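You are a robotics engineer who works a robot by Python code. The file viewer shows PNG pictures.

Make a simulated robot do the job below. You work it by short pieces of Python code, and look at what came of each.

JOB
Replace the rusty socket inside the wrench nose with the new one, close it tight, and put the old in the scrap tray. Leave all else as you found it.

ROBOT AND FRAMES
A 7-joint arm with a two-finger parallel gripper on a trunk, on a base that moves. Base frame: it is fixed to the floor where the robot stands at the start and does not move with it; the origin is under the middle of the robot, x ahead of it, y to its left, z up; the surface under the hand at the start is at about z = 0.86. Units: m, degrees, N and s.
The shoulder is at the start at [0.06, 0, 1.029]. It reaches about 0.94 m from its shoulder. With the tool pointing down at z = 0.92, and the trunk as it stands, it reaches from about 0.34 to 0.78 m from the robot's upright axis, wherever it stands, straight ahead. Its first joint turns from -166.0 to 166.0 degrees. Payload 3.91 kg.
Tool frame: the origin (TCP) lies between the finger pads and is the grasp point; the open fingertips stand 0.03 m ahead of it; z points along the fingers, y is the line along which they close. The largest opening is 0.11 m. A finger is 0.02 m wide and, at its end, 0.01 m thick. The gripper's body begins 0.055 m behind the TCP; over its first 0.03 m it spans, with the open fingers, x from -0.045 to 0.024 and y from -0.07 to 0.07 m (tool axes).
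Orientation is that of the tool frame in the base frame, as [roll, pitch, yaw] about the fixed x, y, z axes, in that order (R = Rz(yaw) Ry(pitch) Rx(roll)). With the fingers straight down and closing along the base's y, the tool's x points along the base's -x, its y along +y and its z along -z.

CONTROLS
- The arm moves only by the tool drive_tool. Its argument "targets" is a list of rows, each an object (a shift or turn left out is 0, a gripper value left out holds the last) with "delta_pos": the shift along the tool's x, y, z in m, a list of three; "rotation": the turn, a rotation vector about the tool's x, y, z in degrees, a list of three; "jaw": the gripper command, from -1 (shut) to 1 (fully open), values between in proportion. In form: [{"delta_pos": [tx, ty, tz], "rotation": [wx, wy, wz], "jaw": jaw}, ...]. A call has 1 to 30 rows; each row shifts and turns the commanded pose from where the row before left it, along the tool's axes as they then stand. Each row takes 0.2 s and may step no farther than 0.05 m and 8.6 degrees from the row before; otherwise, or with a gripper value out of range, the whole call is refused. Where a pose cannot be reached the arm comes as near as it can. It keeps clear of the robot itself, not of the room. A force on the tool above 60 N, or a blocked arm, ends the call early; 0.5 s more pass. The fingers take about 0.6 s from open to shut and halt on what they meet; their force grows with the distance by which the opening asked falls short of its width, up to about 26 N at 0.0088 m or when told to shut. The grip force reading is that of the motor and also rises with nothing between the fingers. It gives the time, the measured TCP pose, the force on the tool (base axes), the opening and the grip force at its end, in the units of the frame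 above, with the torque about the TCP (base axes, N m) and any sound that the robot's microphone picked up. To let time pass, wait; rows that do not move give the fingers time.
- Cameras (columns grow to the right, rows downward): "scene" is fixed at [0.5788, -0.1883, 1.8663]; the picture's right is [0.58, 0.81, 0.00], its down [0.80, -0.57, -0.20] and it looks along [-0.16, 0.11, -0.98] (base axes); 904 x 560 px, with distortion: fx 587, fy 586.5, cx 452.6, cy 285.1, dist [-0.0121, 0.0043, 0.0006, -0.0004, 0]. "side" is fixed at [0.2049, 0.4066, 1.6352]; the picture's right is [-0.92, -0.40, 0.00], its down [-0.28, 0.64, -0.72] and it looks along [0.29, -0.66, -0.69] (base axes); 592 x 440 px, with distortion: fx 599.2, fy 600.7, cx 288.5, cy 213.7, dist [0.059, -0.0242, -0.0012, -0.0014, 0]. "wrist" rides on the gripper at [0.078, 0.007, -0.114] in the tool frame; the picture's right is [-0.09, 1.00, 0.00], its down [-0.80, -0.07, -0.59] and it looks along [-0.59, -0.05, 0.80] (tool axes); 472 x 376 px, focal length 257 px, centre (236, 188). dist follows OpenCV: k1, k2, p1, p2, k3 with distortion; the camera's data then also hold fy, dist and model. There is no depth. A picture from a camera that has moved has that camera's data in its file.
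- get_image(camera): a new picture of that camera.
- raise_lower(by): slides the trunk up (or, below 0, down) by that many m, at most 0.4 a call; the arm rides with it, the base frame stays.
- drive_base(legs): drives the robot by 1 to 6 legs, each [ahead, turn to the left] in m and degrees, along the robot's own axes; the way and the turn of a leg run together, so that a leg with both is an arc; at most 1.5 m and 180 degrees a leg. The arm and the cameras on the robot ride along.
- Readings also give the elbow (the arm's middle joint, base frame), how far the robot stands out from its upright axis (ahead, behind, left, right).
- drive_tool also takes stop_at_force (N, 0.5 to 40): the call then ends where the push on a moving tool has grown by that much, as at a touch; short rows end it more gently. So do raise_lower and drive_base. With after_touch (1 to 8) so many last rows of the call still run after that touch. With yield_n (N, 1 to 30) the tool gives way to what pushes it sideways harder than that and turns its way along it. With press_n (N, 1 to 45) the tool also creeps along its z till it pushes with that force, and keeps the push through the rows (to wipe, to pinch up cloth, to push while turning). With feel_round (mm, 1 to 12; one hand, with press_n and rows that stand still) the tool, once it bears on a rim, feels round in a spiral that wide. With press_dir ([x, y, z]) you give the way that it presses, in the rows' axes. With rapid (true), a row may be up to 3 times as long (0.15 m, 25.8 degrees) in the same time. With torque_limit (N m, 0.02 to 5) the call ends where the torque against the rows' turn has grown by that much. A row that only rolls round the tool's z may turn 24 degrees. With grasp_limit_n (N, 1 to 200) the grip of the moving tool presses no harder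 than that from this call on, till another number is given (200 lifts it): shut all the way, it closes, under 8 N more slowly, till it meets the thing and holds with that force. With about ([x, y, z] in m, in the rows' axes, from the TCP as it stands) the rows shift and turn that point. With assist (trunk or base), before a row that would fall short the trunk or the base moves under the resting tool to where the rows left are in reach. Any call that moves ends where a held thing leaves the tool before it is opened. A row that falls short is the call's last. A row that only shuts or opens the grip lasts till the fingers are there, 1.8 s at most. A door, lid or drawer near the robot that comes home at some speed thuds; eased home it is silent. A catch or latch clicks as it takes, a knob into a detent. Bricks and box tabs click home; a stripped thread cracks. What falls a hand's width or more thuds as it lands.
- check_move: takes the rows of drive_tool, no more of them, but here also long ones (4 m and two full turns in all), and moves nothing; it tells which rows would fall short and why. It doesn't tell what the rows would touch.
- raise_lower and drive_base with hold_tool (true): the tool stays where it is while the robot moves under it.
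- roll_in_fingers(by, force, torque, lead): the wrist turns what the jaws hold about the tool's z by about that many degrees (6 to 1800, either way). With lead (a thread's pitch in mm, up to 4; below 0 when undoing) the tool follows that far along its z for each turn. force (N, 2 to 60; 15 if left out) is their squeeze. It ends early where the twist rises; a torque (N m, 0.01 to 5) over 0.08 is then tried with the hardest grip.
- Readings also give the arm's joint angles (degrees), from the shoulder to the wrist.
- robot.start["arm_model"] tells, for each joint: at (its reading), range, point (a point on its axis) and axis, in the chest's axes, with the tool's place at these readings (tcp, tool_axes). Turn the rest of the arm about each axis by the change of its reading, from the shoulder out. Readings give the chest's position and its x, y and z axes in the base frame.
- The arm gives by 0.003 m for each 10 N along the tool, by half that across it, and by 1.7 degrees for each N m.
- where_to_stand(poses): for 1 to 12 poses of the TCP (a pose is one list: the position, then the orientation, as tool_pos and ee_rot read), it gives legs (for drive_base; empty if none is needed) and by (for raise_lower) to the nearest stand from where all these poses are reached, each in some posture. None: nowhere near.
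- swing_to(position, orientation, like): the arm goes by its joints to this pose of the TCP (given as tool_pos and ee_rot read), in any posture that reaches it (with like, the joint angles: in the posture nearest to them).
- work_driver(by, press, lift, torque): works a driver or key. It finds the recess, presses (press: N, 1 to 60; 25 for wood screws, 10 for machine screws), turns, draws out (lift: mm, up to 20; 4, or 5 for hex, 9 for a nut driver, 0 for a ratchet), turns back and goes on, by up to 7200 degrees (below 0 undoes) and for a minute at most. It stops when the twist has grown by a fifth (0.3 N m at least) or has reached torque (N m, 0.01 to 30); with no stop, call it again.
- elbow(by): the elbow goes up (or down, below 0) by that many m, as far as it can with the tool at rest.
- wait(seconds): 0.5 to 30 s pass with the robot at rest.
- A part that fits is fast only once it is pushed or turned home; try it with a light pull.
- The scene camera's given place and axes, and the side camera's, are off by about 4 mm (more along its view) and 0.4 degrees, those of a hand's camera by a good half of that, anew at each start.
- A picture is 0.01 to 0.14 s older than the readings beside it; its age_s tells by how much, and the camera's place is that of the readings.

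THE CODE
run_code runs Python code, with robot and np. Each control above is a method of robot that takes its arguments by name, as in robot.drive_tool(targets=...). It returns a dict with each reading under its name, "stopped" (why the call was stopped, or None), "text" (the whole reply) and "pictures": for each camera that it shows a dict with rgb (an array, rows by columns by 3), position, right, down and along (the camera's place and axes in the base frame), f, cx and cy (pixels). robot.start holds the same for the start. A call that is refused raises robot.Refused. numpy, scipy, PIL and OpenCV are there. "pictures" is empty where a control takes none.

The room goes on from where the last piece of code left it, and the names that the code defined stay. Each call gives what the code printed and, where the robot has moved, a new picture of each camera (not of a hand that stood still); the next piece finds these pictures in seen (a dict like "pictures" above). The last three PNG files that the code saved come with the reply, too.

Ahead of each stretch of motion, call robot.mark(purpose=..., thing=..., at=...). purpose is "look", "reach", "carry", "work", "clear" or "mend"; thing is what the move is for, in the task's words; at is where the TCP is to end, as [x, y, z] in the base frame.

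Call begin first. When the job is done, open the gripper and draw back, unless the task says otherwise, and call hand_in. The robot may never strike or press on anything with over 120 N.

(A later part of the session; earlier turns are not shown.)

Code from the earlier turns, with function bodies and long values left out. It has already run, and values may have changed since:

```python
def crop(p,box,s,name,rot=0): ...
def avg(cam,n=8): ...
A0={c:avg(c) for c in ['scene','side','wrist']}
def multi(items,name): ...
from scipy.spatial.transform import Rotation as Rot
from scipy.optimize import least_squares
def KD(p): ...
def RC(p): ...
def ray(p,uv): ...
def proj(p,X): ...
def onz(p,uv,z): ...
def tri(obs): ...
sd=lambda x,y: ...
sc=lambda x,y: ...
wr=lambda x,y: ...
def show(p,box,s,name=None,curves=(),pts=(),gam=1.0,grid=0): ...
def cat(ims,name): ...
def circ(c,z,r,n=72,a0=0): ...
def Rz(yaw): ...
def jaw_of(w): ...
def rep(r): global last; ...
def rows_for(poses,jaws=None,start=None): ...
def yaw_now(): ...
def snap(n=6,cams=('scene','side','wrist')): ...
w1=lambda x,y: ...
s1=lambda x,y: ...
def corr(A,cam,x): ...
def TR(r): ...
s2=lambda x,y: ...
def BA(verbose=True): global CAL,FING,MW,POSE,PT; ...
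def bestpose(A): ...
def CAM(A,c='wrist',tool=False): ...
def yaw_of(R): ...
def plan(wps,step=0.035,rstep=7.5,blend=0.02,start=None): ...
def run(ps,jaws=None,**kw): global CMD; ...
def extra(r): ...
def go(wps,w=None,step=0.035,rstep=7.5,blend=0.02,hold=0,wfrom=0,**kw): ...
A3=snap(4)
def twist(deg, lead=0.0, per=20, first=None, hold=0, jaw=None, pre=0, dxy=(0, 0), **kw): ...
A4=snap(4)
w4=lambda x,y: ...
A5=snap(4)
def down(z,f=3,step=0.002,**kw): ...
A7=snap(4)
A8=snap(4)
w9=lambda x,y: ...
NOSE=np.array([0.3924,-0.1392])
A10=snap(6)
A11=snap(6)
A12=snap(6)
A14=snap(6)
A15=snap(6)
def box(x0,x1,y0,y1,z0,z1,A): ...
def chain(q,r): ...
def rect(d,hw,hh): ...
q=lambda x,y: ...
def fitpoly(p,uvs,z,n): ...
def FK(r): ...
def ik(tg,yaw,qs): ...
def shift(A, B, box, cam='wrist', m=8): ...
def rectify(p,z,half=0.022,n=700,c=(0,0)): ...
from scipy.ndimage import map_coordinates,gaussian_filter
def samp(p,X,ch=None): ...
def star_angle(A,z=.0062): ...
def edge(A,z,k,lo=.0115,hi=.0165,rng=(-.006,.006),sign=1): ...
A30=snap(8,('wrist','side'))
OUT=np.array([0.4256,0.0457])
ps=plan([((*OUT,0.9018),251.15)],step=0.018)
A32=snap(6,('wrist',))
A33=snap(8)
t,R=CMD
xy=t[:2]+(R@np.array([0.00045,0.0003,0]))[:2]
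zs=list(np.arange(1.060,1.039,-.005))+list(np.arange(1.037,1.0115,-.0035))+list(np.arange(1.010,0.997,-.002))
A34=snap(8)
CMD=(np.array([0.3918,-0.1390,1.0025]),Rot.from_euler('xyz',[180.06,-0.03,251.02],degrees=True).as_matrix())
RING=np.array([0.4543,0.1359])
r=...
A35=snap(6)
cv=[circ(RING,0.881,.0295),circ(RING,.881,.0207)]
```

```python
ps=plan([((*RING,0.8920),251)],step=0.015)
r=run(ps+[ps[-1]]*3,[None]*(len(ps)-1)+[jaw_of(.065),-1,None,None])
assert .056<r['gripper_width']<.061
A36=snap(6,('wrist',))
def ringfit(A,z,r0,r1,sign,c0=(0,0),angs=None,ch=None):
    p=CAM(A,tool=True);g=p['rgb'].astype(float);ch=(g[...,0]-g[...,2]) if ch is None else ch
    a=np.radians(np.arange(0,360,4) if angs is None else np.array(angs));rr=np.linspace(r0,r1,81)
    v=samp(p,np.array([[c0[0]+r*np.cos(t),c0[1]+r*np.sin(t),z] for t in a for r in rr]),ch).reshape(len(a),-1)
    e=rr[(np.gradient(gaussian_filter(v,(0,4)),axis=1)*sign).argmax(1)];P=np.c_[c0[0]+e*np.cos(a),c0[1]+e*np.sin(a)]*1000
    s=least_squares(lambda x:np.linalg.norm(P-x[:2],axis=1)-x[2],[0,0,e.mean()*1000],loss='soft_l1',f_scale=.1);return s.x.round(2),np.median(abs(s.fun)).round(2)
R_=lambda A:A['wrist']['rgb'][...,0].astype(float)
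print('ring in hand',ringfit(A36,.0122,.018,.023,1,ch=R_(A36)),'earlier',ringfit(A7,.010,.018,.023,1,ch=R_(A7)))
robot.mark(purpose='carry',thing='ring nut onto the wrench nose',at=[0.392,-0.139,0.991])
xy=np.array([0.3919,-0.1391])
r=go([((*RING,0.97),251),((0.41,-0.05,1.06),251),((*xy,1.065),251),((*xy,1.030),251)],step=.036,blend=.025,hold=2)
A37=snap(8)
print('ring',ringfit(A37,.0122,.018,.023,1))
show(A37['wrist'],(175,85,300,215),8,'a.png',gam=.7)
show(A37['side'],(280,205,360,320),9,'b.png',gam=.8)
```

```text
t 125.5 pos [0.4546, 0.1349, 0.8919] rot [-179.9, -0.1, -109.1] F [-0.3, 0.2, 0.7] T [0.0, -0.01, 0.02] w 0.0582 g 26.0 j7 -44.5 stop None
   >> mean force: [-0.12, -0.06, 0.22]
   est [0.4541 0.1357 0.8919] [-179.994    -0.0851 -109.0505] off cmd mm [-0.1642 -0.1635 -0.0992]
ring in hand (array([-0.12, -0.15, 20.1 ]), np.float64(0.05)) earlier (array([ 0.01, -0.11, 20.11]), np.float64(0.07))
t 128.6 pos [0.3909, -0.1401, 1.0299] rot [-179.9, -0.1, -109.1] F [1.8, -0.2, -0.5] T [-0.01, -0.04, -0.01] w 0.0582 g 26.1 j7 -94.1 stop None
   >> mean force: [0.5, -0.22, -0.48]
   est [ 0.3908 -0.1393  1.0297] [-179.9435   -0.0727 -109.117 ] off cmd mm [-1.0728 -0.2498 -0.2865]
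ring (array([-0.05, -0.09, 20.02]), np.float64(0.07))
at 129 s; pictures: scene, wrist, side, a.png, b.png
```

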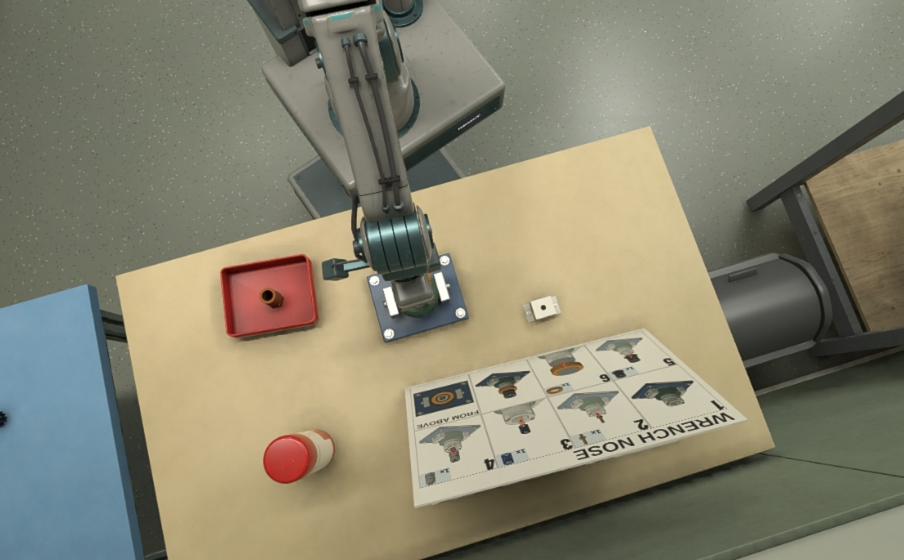

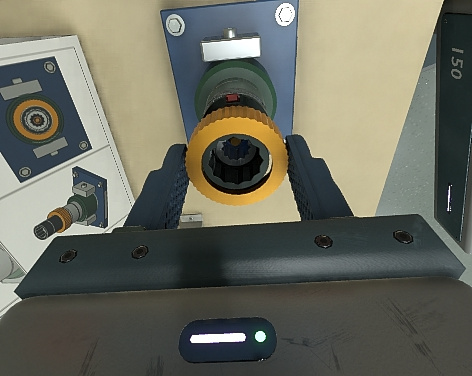

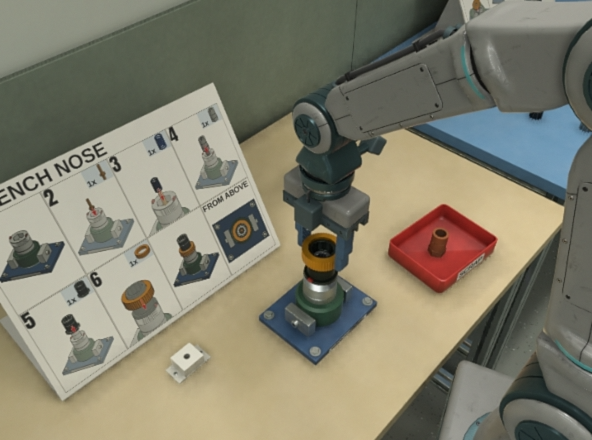

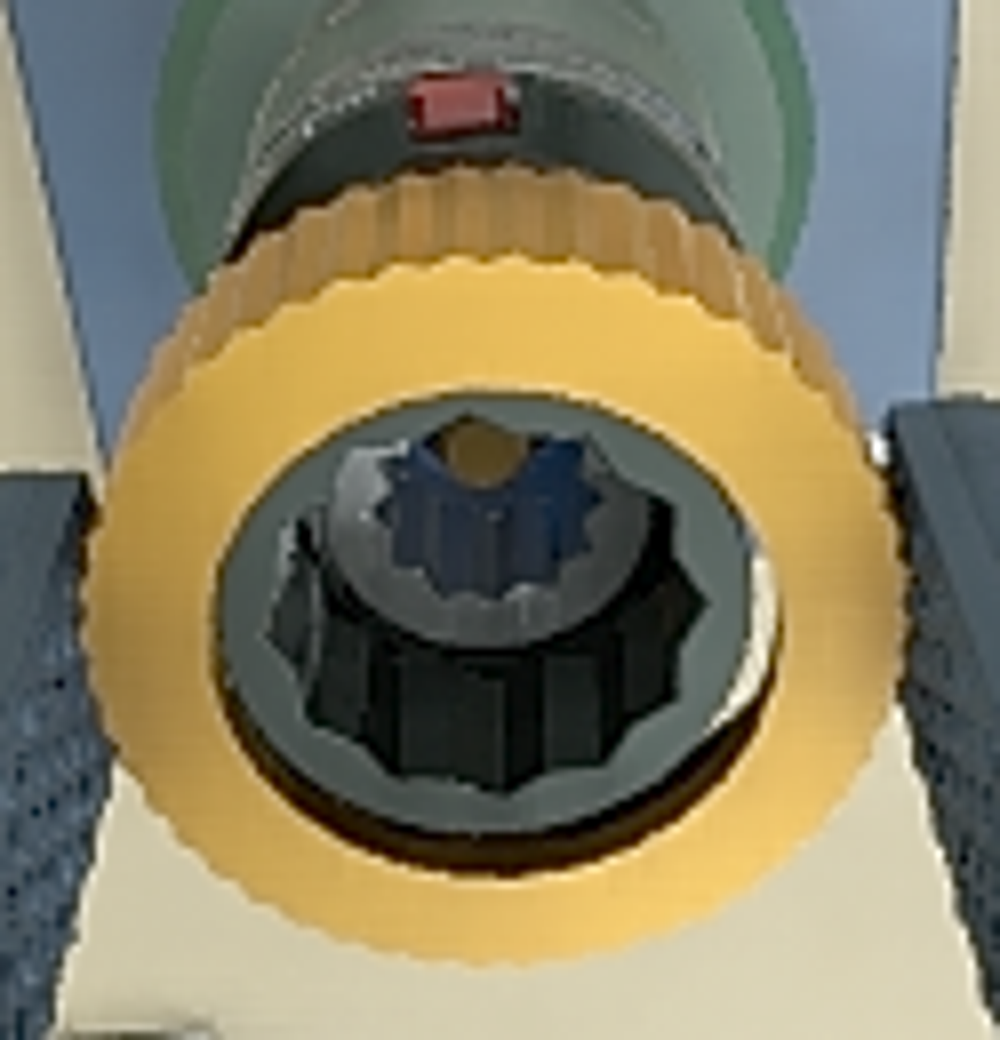

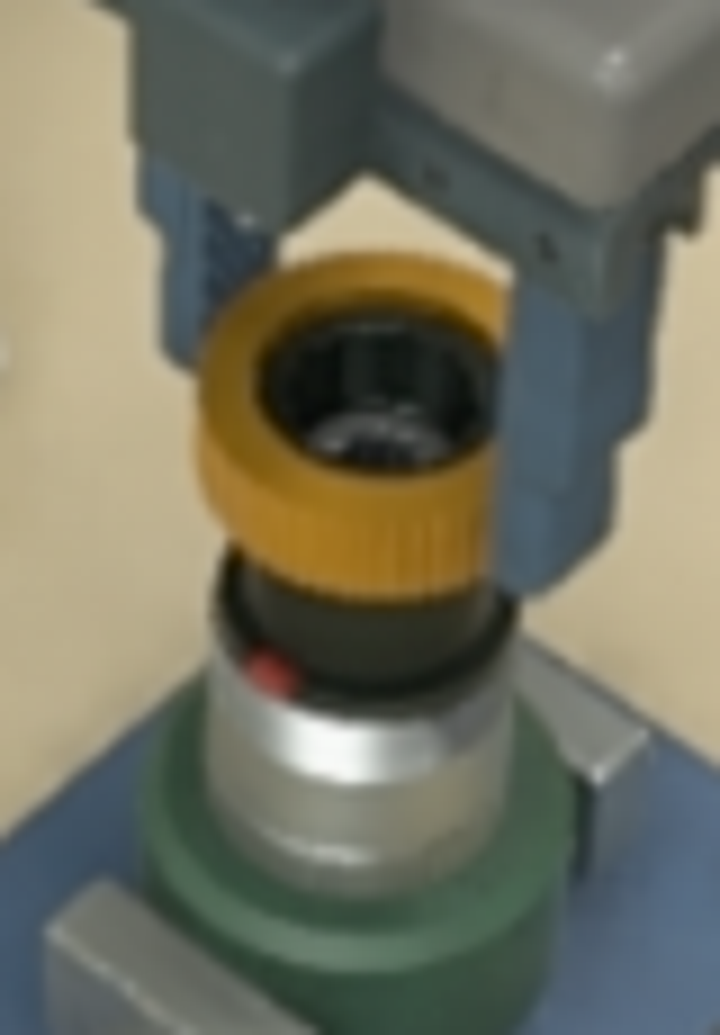

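```python
G=lambda A:A['wrist']['rgb'].astype(float).mean(2)
for z in (-.004,-.005,-.006): print('outer in hand',z,ringfit(A34,z,.018,.022,1,angs=np.arange(110,251,3),ch=G(A34)))
def starfit(A,z,uvs):
    p=CAM(A,tool=True);P=np.array([onz(p,uv,z)[:2] for uv in uvs])*1000
    return least_squares(lambda x:np.linalg.norm(P-x[:2],axis=1)-x[2],[0,0,17]).x.round(2)
q=lambda x,y:(175+x/8-.5,85+y/8-.5)
s37=[q(*a) for a in [(467,411),(587,433),(673,501),(711,601),(681,699),(603,767),(503,797),(396,777),(307,719),(265,630),(282,525),(352,446)]]
q=lambda x,y:(190+x/7-.5,75+y/7-.5)
s34=[q(*a) for a in [(317,600),(430,621),(519,685),(559,783),(529,877),(450,938),(346,967),(238,949),(148,896),(104,808),(116,714),(199,637)]]
for z in (-.004,-.005,-.006): print(z,starfit(A34,z,s34),starfit(A37,z+.0272,s37))
for nm,b in [('b3',(164,12,188,37)),('b4',(274,2,298,28)),('jaw',(200,30,264,64))]: print(nm,shift(A37,A14,b))
print(bestpose(A37)[0],bestpose(A14)[0],bestpose(A34)[0])
for A,z in ((A3,.0125),(A4,.012),(A5,.010)): print(ringfit(A,z,.018,.023,1,angs=np.arange(-80,81,3),ch=R_(A)))
def ringside(A,z):
    p=CAM(A,'side');g=p['rgb'].astype(float);ch=g[...,0]-g[...,2]
    return p,ch
c=np.array([0.3908,-0.1394])
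cat([show(CAM(A37,'side'),(295,228,345,280),14,curves=[circ(c,1.0175,.0202),circ(c,1.0175,.0293),circ(NOSE,1.008,.02)],gam=.7),show(CAM(A35,'side'),(295,228,345,280),14,curves=[circ(NOSE,1.008,.02)],gam=.7)],'a.png')
```

```text
outer in hand -0.004 (array([ 0.42,  0.45, 19.73]), np.float64(0.61))
outer in hand -0.005 (array([ 5.47,  0.88, 23.99]), np.float64(0.76))
outer in hand -0.006 (array([-1.07, -0.27, 20.69]), np.float64(0.14))
-0.004 [-3.77 -0.34 16.95] [-3.43 -1.02 16.89]
-0.005 [-3.04 -0.28 16.79] [-2.85 -0.97 16.76]
-0.006 [-2.3  -0.22 16.64] [-2.26 -0.91 16.64]
b3 (-0.75, 1.625, 0.96)
b4 (-0.625, 1.25, 0.88)
jaw (-0.75, 1.625, 0.98)
[ 0.3911 -0.1394  1.0294] [ 0.3908 -0.1383  1.0306] [ 0.3916 -0.1391  1.0024]
(array([-0.6 , -0.25, 20.81]), np.float64(0.06))
(array([-0.3 , -0.27, 20.7 ]), np.float64(0.05))
(array([-0.19, -0.09, 20.25]), np.float64(0.07))
at 129 s; pictures: a.png
```

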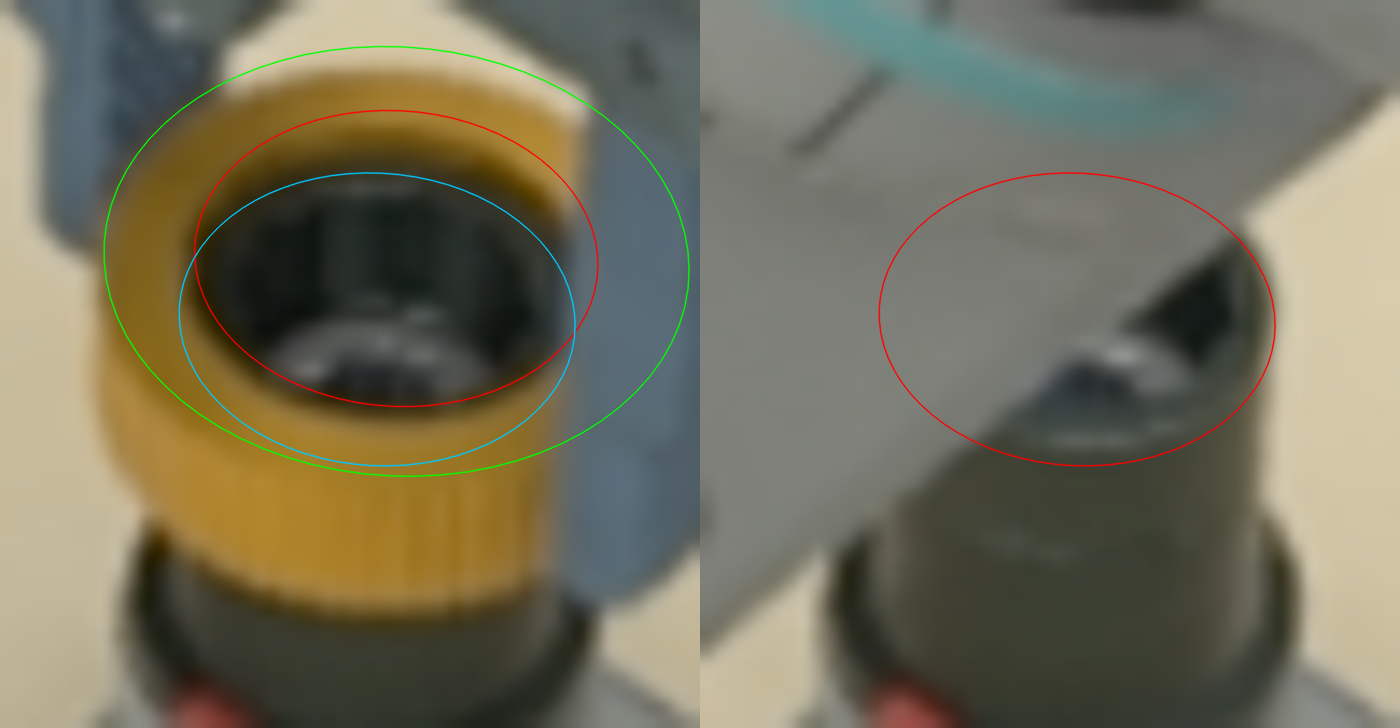

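```python
t,R=CMD
xy=t[:2]+(R@np.array([0.0004,-0.00065,0]))[:2]
zs=[1.0295,1.028]+list(np.arange(1.026,1.017,-.002))+list(np.arange(1.014,1.000,-.004))+list(np.arange(1.0,0.985,-.002))
r=run([(np.r_[xy,z],R) for z in zs],stop_at_force=4)
Rc=R
A38=snap(8)
cat([show(A38['wrist'],(175,75,300,230),5.5,gam=.7),show(A5['wrist'],(175,75,300,230),5.5,gam=.7)],'a.png')
cat([show(A38['side'],(280,205,360,320),8,gam=.8),show(A5['side'],(280,205,360,320),8,gam=.8)],'b.png')
```

```text
t 132.3 pos [0.3927, -0.1402, 0.998] rot [-179.9, -0.1, -109.1] F [-1.1, 0.5, 0.1] T [0.01, 0.0, 0.0] w 0.0582 g 26.2 j7 -94.5 stop stopped in row 16: the force on the tool changed by as much as was asked; the commanded pose now lies on the row's line, as far along as the tool got
   >> stopped in row 16: the force on the tool changed by as much as was asked; the commanded pose now lies on the row's line, as far along as the tool got
   est [ 0.3926 -0.1398  0.9977] [-179.9377   -0.0871 -109.1088] off cmd mm [0. 0. 0.]
at 132 s; pictures: scene, wrist, side, a.png, b.png
```

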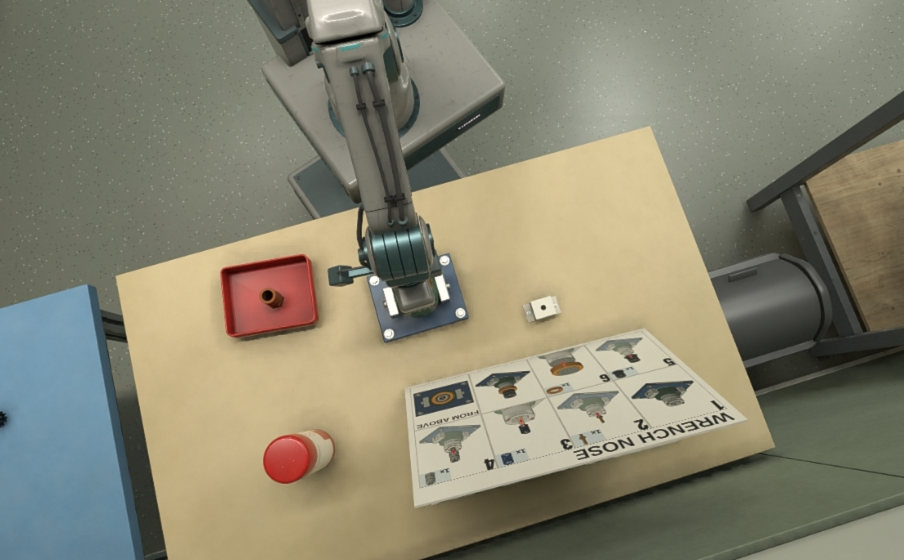

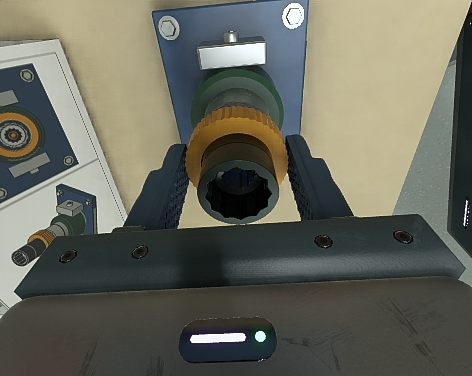

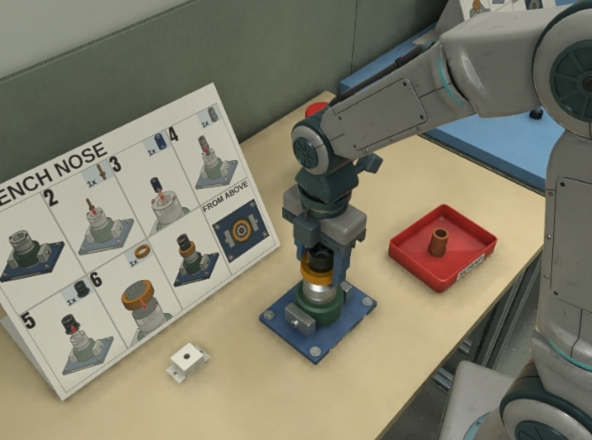

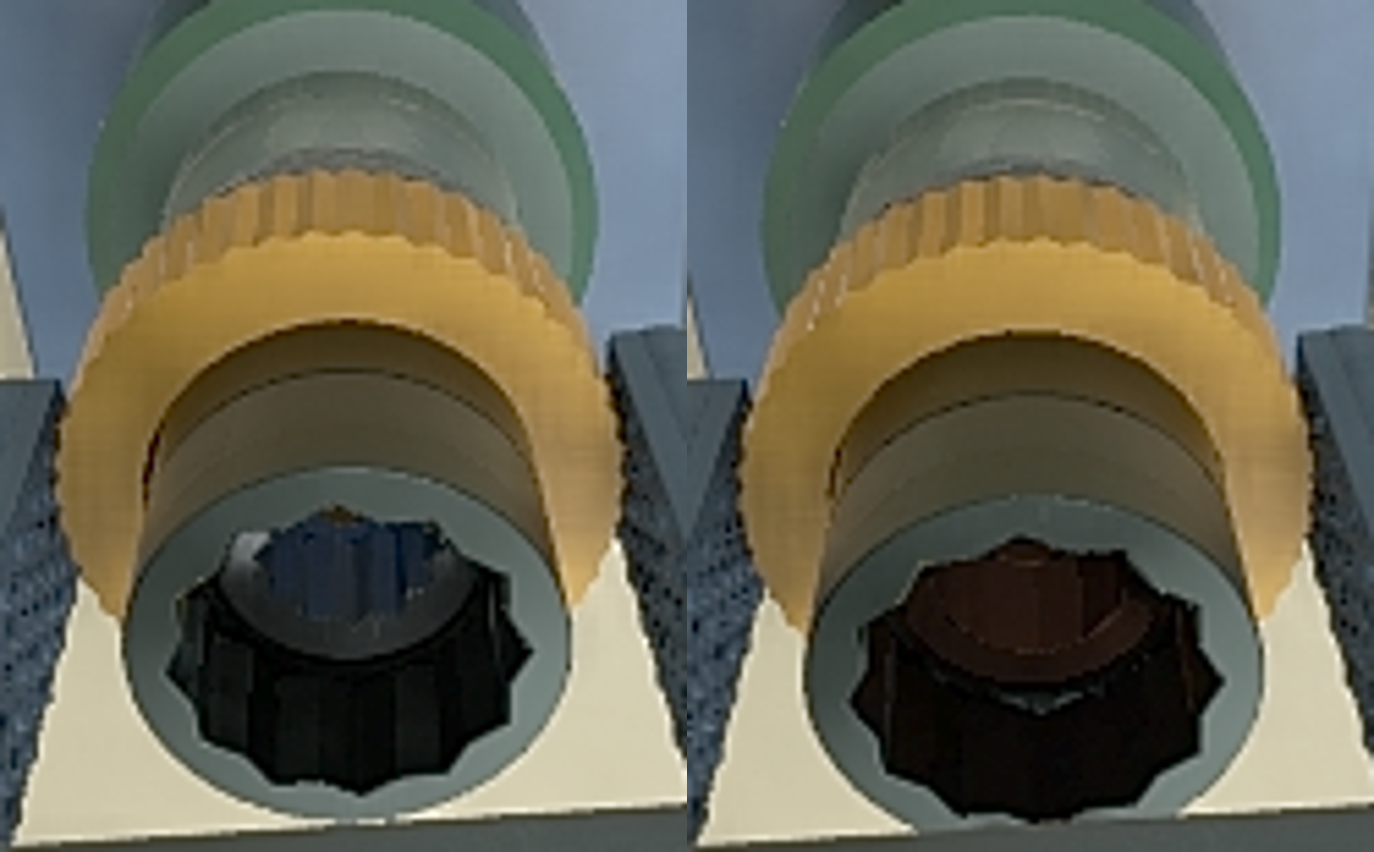

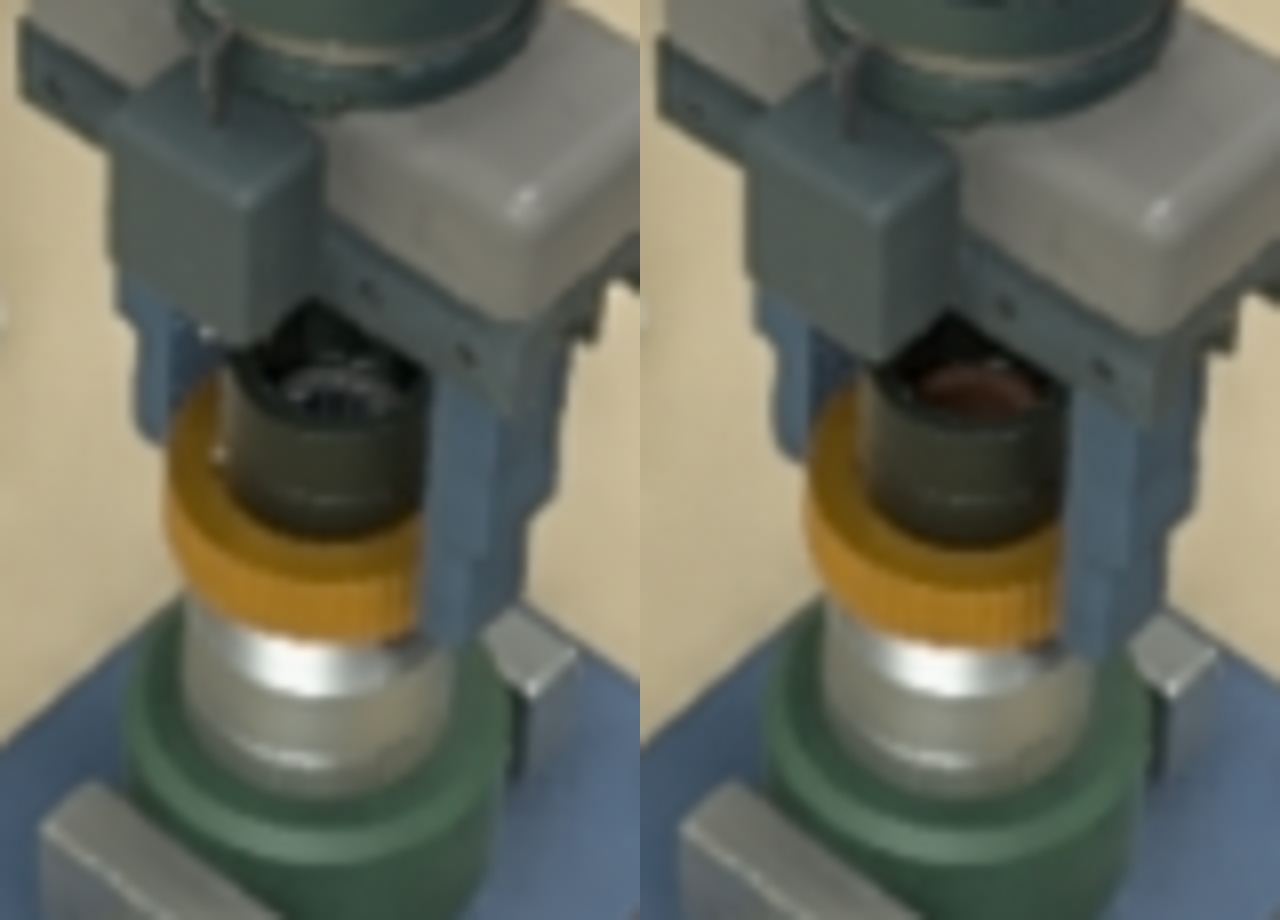

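```python
q=lambda x,y:(175+x/5.5-.5,75+y/5.5-.5)
s38=[q(*a) for a in [(335,505),(428,520),(503,570),(536,648),(510,722),(444,772),(360,796),(273,782),(200,739),(165,669),(173,592),(239,532)]]
for z in (-.006,-.0085): print(starfit(A34,z,s34),starfit(A37,z+.0272,s37),starfit(A38,z-.005,s38))
print('ring',ringfit(A38,.0122,.018,.023,1,angs=np.arange(-80,81,3),ch=R_(A38)))
for B,n in((A15,'15'),(A30,'30'),(A34,'34'),(A5,'5')):
    print(n,bestpose(B)[0],[shift(A38,B,b) for b in [(158,14,182,40),(281,2,306,29),(196,28,268,70),(200,70,275,102)]])
print(bestpose(A38)[0])
```

```text
[-2.3  -0.22 16.64] [-2.26 -0.91 16.64] [-2.48  0.29 16.7 ]
[-0.45 -0.07 16.25] [-0.79 -0.78 16.32] [-0.54  0.43 16.29]
ring (array([-0.21,  0.07, 20.36]), np.float64(0.09))
15 [ 0.3924 -0.1388  0.9995] [(-1.125, 1.75, 0.96), (-0.25, 1.125, 0.94), (-0.75, 1.75, 0.98), (-0.125, 1.875, 0.95)]
30 [ 0.3915 -0.1387  1.0011] [(0.875, -0.125, 0.97), (2.875, 1.5, 0.92), (2.0, 1.125, 0.97), (1.25, 1.5, 0.95)]
34 [ 0.3916 -0.1391  1.0024] [(-0.625, 1.125, 0.94), (1.75, 0.875, 0.92), (0.875, 1.625, 0.97), (1.0, 2.0, 0.94)]
5 [ 0.3924 -0.1397  0.9929] [(2.625, 0.0, 0.95), (0.625, -0.25, 0.89), (1.375, -0.875, 0.98), (1.125, -1.0, 0.97)]
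[ 0.3926 -0.1394  0.9977]
at 132 s; pictures: none, as the robot has not moved
```

```python
robot.mark(purpose='work',thing='ring nut: seat it on the thread',at=[0.392,-0.1394,0.990])
R=Rc;CMD=(np.r_[xy,0.9975],R)
xy=xy+(R@np.array([-0.0001,0.00045,0]))[:2]
ps=[(np.r_[xy,0.9980],R),(np.r_[xy,0.9973],R),(np.r_[xy,0.9964],R)]
for a in (0,90,180,270): ps.append((np.r_[xy,0.9963]+R@np.array([np.cos(np.radians(a)),np.sin(np.radians(a)),0])*.0005,R))
ps+=[(np.r_[xy,0.9957],R)]+[(np.r_[xy,0.995],R)]*3
r=run(ps)
if r['contact_force'][2]<2.0 and r.get('mean force',[0,0,0])[2]<2:
    r=down(0.984,5,step=0.0015)
A39=snap(8)
cat([show(A39['wrist'],(175,75,300,230),5.5,gam=.7),show(A38['wrist'],(175,75,300,230),5.5,gam=.7)],'a.png')
cat([show(A39['side'],(280,205,360,320),8,gam=.8),show(A4['side'],(280,205,360,320),8,gam=.8)],'b.png')
```

```text
t 134.5 pos [0.3919, -0.1388, 0.9947] rot [-179.9, -0.1, -109.1] F [-0.3, -0.7, -0.6] T [0.02, -0.02, 0.0] w 0.0582 g 26.0 j7 -94.5 stop None
   >> mean force: [-0.12, 0.04, -0.89]
   est [ 0.3918 -0.1389  0.995 ] [-179.9379   -0.0932 -109.1102] off cmd mm [-0.2387  0.546  -0.0054]
t 136.0 pos [0.3913, -0.1402, 0.9897] rot [-179.9, -0.1, -109.1] F [0.9, -0.1, 0.4] T [0.0, -0.01, 0.01] w 0.0582 g 26.6 j7 -94.6 stop stopped in row 5: the force on the tool changed by as much as was asked; the commanded pose now lies on the row's line, as far along as the tool got
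   >> stopped in row 5: the force on the tool changed by as much as was asked; the commanded pose now lies on the row's line, as far along as the tool got
   est [ 0.3914 -0.1398  0.9899] [-179.986    -0.0843 -109.1474] off cmd mm [0. 0. 0.]
at 136 s; pictures: scene, wrist, side, a.png, b.png
```

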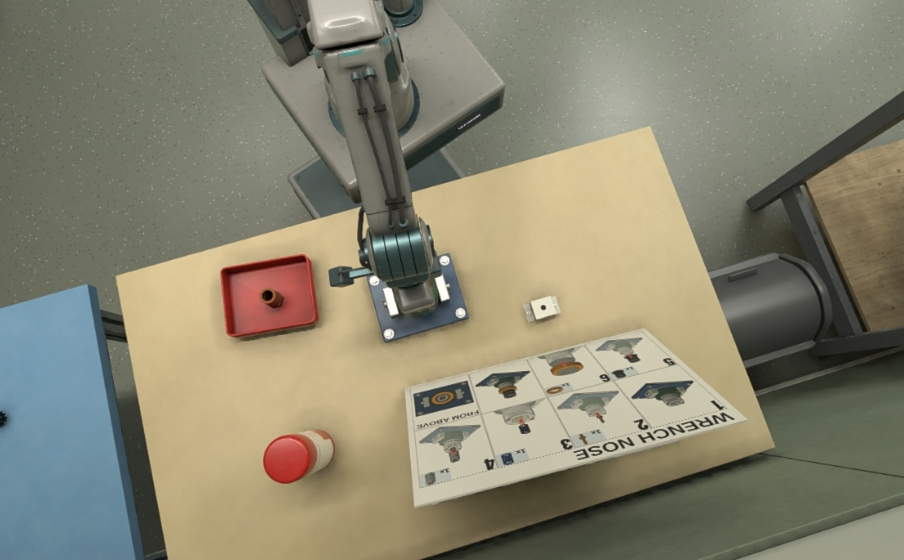

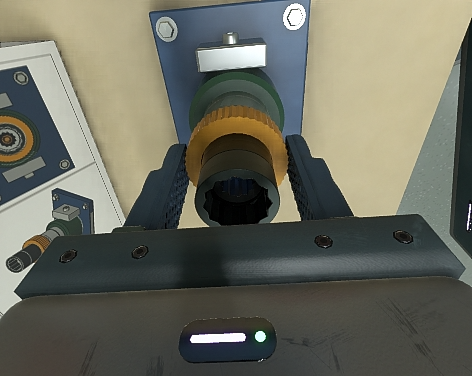

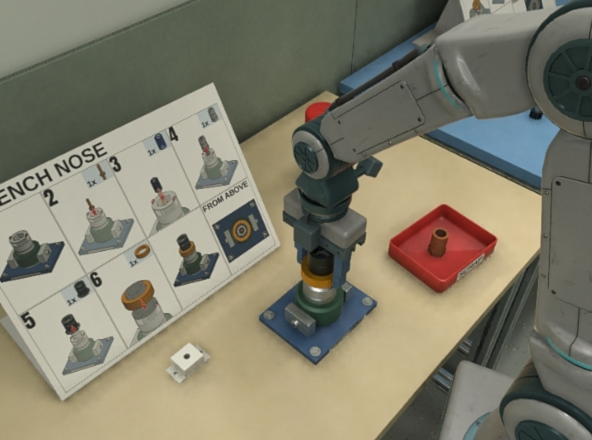

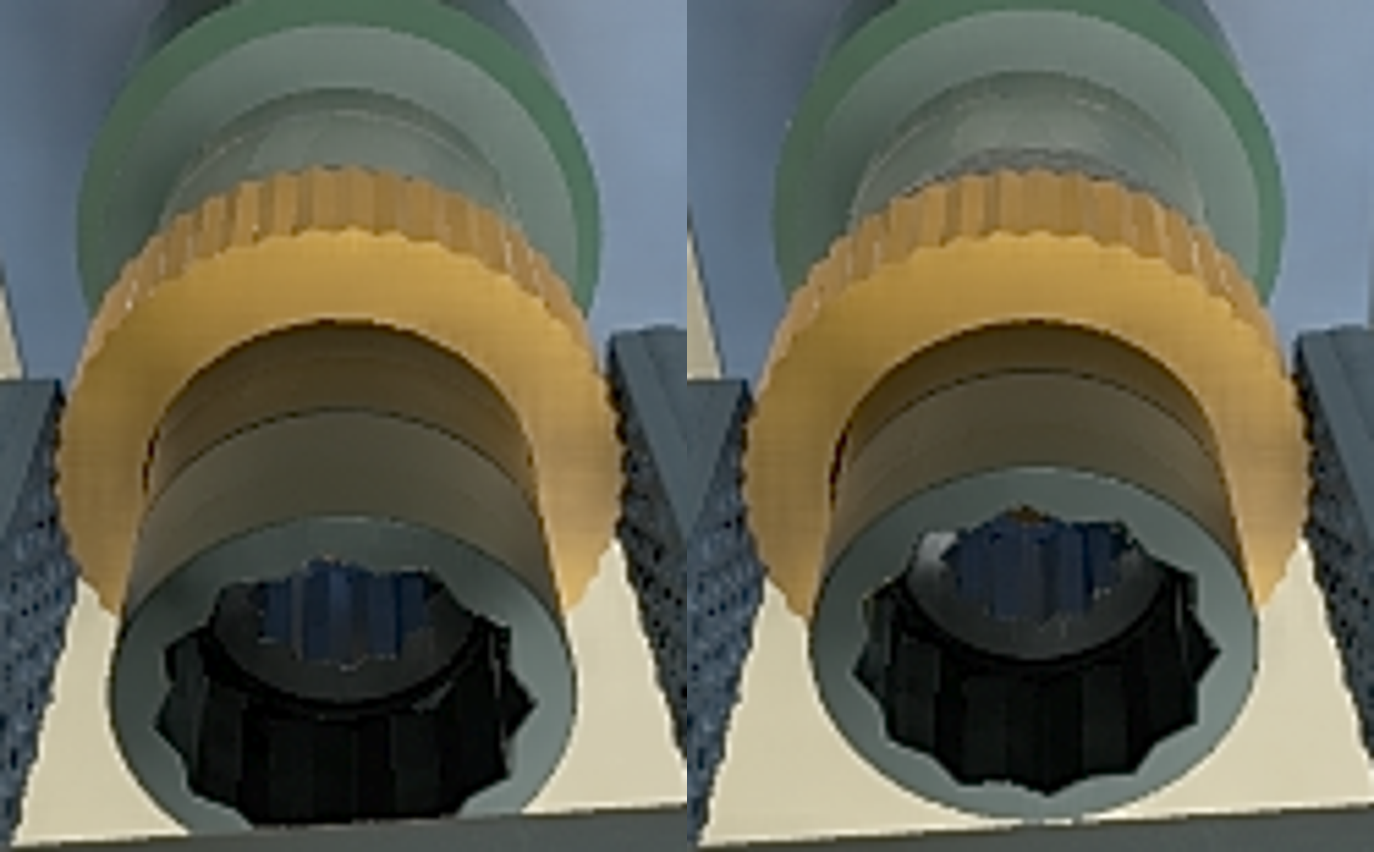

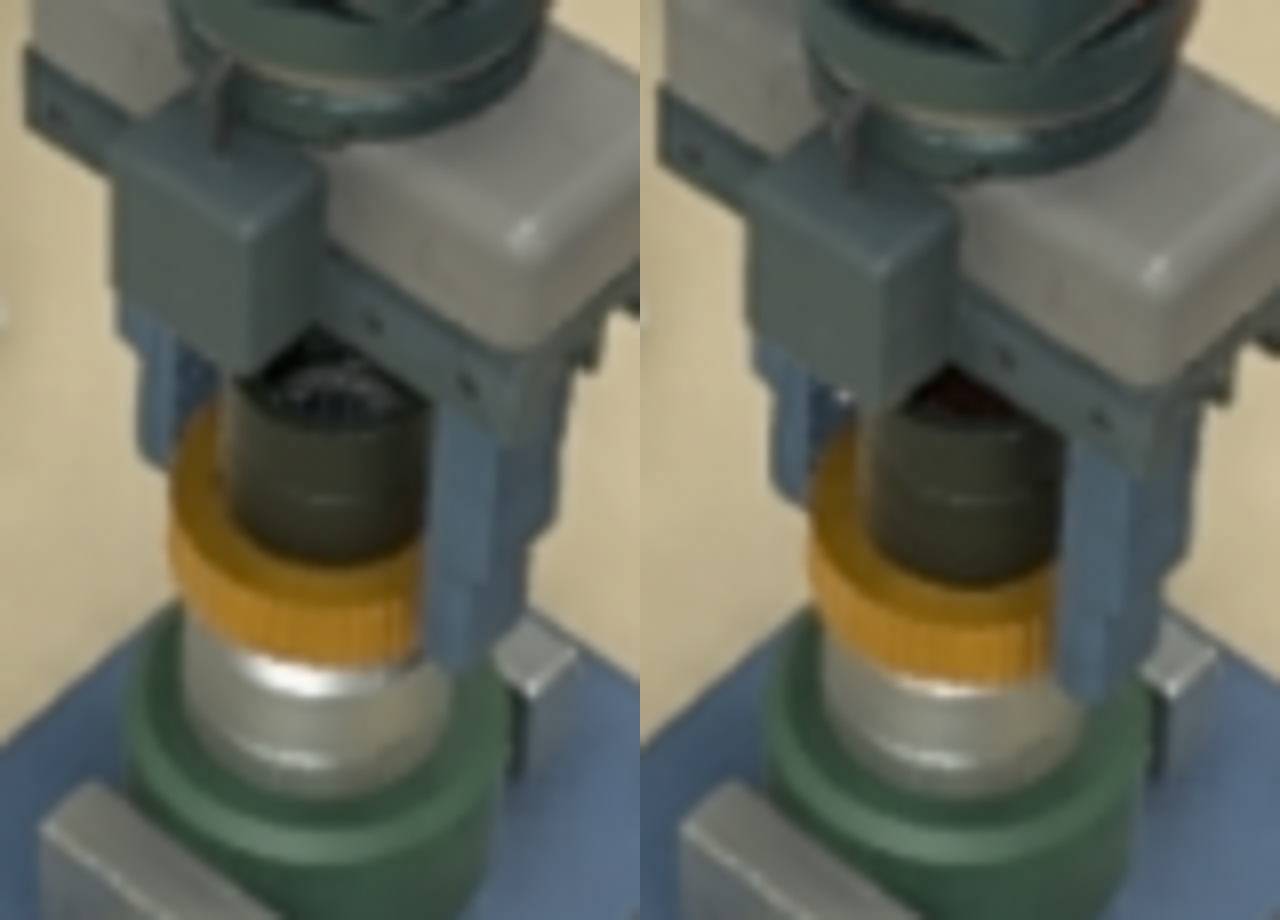

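```python
robot.mark(purpose='work',thing='ring nut: screw it tight',at=[0.392,-0.1394,0.984])
CMD=(np.r_[xy,0.9899],Rc)
t,R=CMD
a=np.cumsum([0,6,12]+[18]*12+[6])
ps=[(t+np.array([0,0,-.001-.002*x/360]),Rot.from_euler('z',-x,degrees=True).as_matrix()@R) for x in a]
r=run(ps+[ps[-1]]*2,torque_limit=0.5)
A40=snap(8)
cat([show(A40['side'],(280,205,360,320),8,gam=.8),show(A39['side'],(280,205,360,320),8,gam=.8)],'b.png')
cat([show(A40['wrist'],(175,75,300,230),5.5,gam=.7),show(A39['wrist'],(175,75,300,230),5.5,gam=.7)],'a.png')
```

```text
t 139.7 pos [0.3934, -0.1401, 0.9887] rot [-180.0, -0.1, 10.9] F [-0.4, -1.0, 3.6] T [-0.01, 0.01, 0.04] w 0.0582 g 26.3 j7 138.5 stop None
   >> mean force: [-0.22, -0.32, 2.89]
   est [ 0.3927 -0.1395  0.9887] [179.9913  -0.0614  10.914 ] off cmd mm [ 0.692  -0.0573  1.0978]
at 140 s; pictures: scene, wrist, side, b.png, a.png
```

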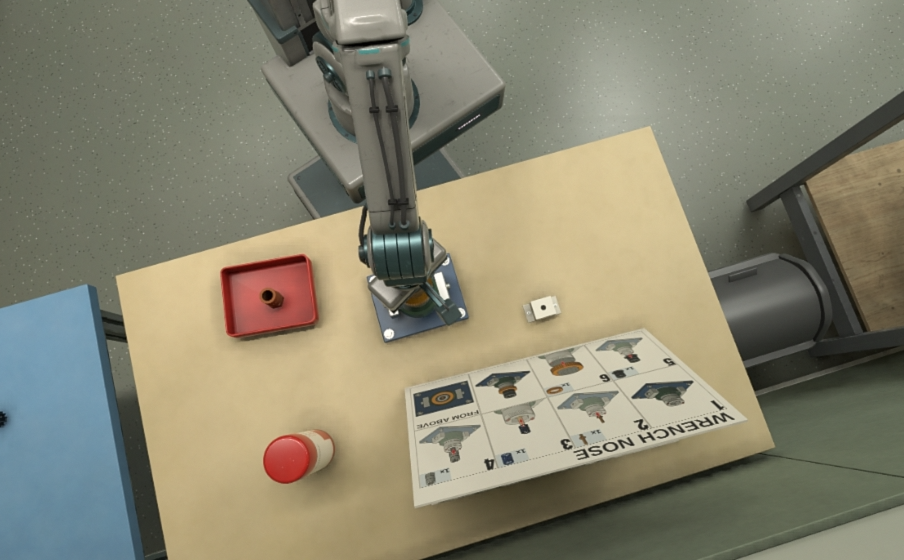

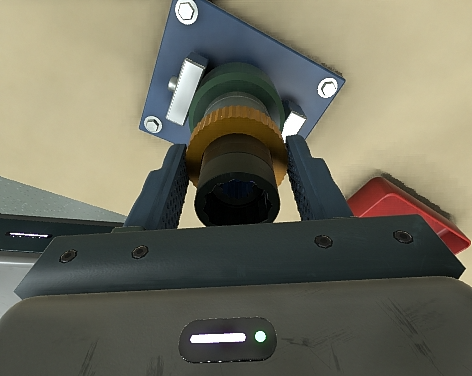

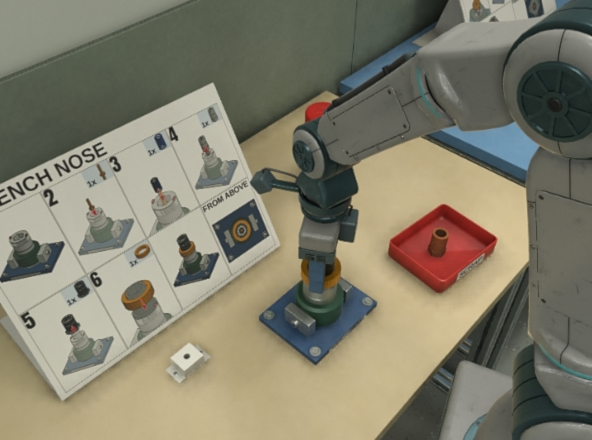

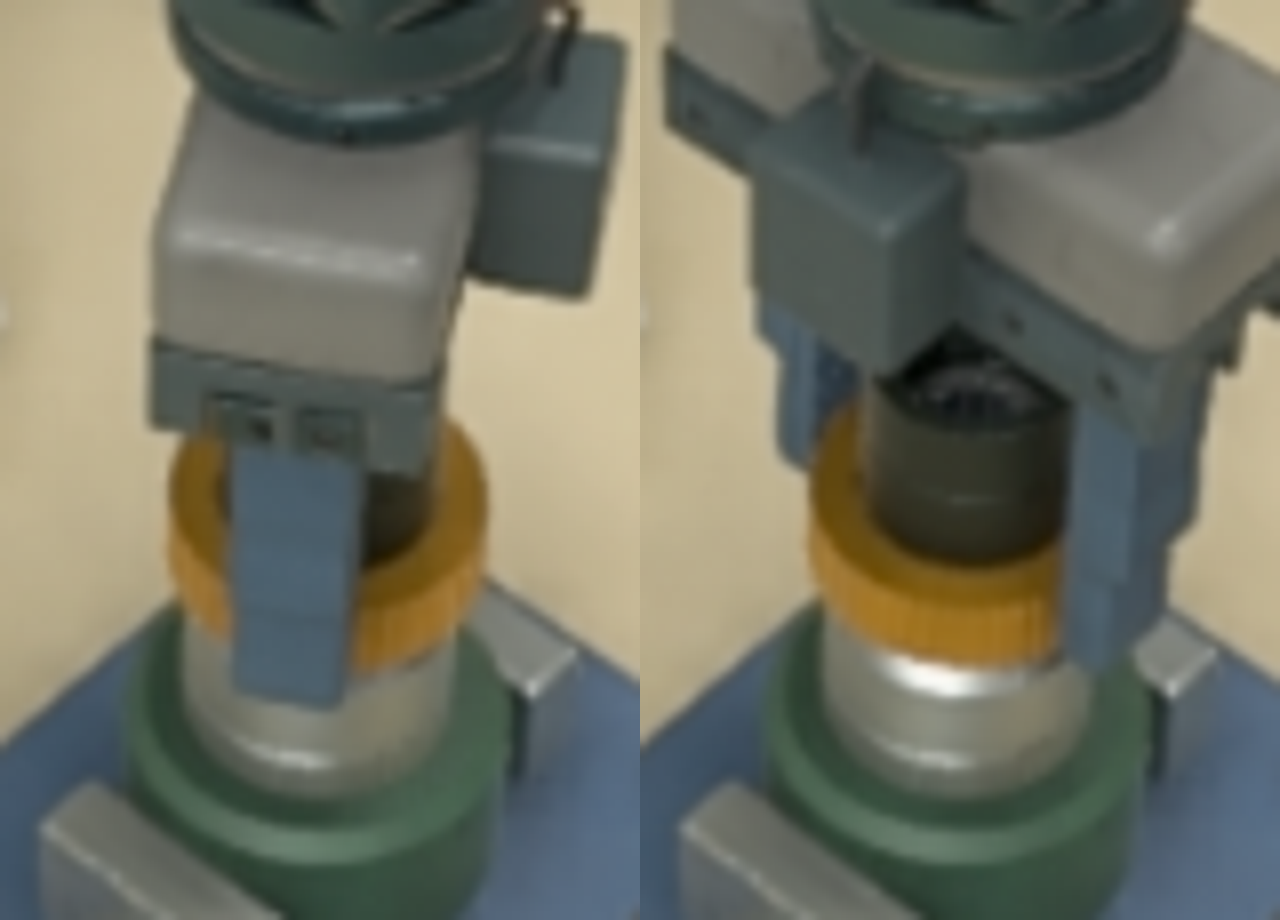

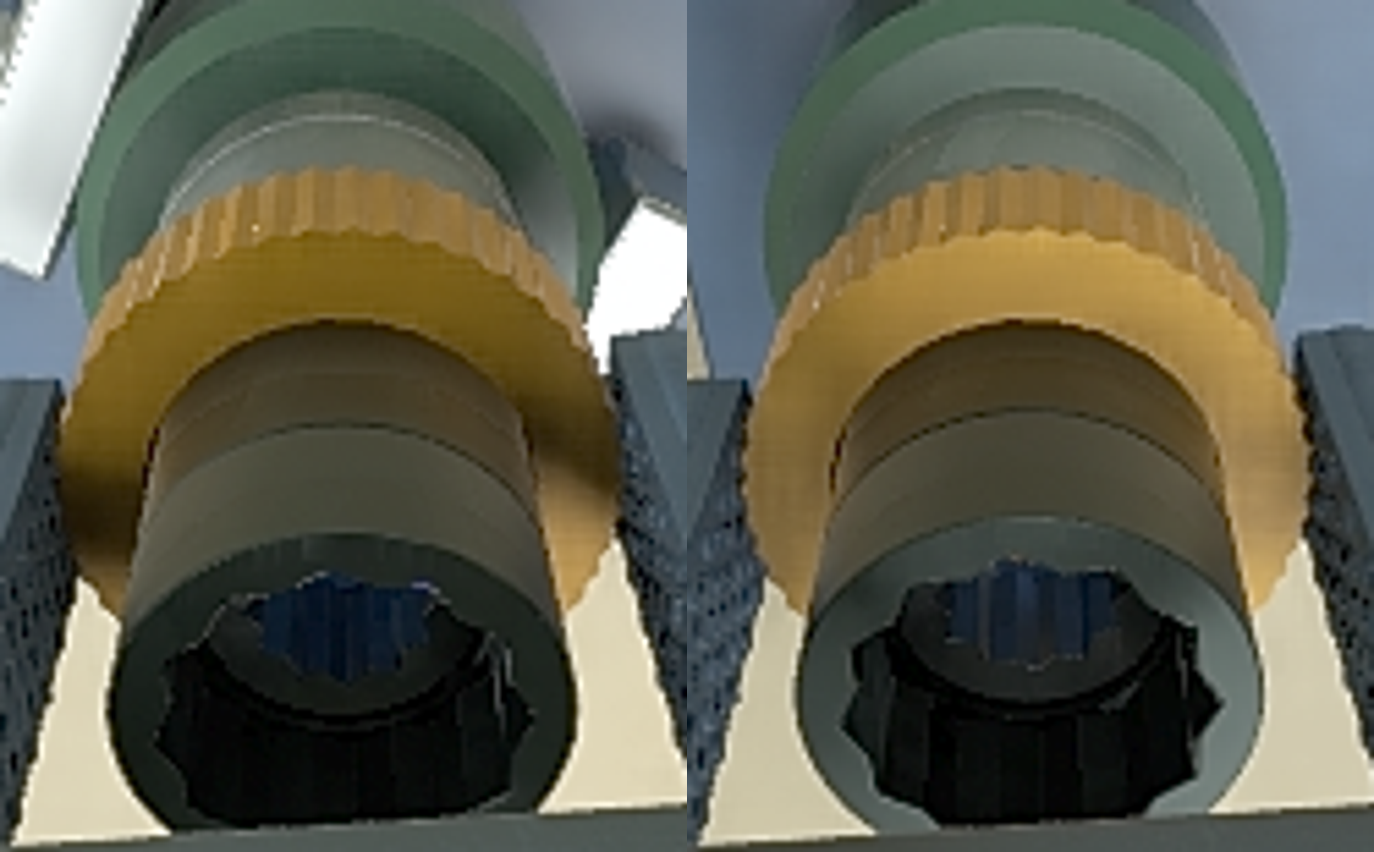

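```python
def roll_rows(t,R,steps,lead=0):
    return [(t+np.array([0,0,lead*x/360]),Rot.from_euler('z',x,degrees=True).as_matrix()@R) for x in np.cumsum(steps)]
def regrip(back=288):
    t,R=CMD;n=int(np.ceil((back-24)/23))
    ps=[CMD]+roll_rows(t,R,[12]+[(back-24)/n]*n+[12])
    ps+=[ps[-1]]*3
    return run(ps,[jaw_of(.07)]+[None]*(len(ps)-3)+[-1,None])
total=240
for k in range(2):
    r=regrip()
    assert r['grasp_force']>20 and r['gripper_width']>.056
    t,R=CMD
    r=run(roll_rows(t-np.array([0,0,.0002*(k==0)*0]),R,[-9]+[-18]*15+[-9],.002),torque_limit=0.3)
    if r['stopped']: break
    total+=288
print(total)
A41=snap(8)
cat([show(A41['side'],(280,205,360,320),8,gam=.8),show(A0['side'],(280,205,360,320),8,gam=.8)],'b.png')
```

```text
t 144.3 pos [0.3925, -0.1391, 0.9868] rot [180.0, -0.2, -61.0] F [-0.8, -0.4, -0.4] T [0.03, 0.02, -0.05] w 0.0569 g 25.8 j7 -141.1 stop None
   >> mean force: [0.01, 0.25, 0.7]
   est [ 0.3921 -0.1386  0.9874] [179.9936  -0.1741 -60.9875] off cmd mm [ 0.1013  0.8656 -0.1884]
t 148.1 pos [0.3932, -0.1381, 0.9864] rot [179.9, -0.2, 11.3] F [-0.6, 0.1, 0.7] T [-0.02, -0.02, 0.05] w 0.0569 g 25.0 j7 138.2 stop None
   est [ 0.3925 -0.1387  0.9863] [179.8858  -0.2079  11.2426] off cmd mm [0.525  0.7724 0.3115]
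t 152.5 pos [0.3929, -0.1379, 0.9863] rot [179.9, 0.0, -60.8] F [-0.5, -0.9, -0.4] T [-0.01, 0.04, 0.03] w 0.0582 g 25.5 j7 -141.0 stop None
   >> mean force: [0.04, -0.01, 0.02]
   est [ 0.3924 -0.1383  0.9862] [179.9181  -0.0377 -60.8345] off cmd mm [0.3712 1.1253 0.2483]
t 156.8 pos [0.3908, -0.139, 0.9839] rot [179.9, 0.0, 11.2] F [-0.6, 0.1, -1.1] T [-0.05, -0.02, 0.08] w 0.0582 g 26.0 j7 138.4 stop None
   est [ 0.391  -0.139   0.9843] [179.905   -0.0161  11.2051] off cmd mm [-0.9582  0.4921 -0.0564]
816
at 157 s; pictures: scene, wrist, side, b.png
```

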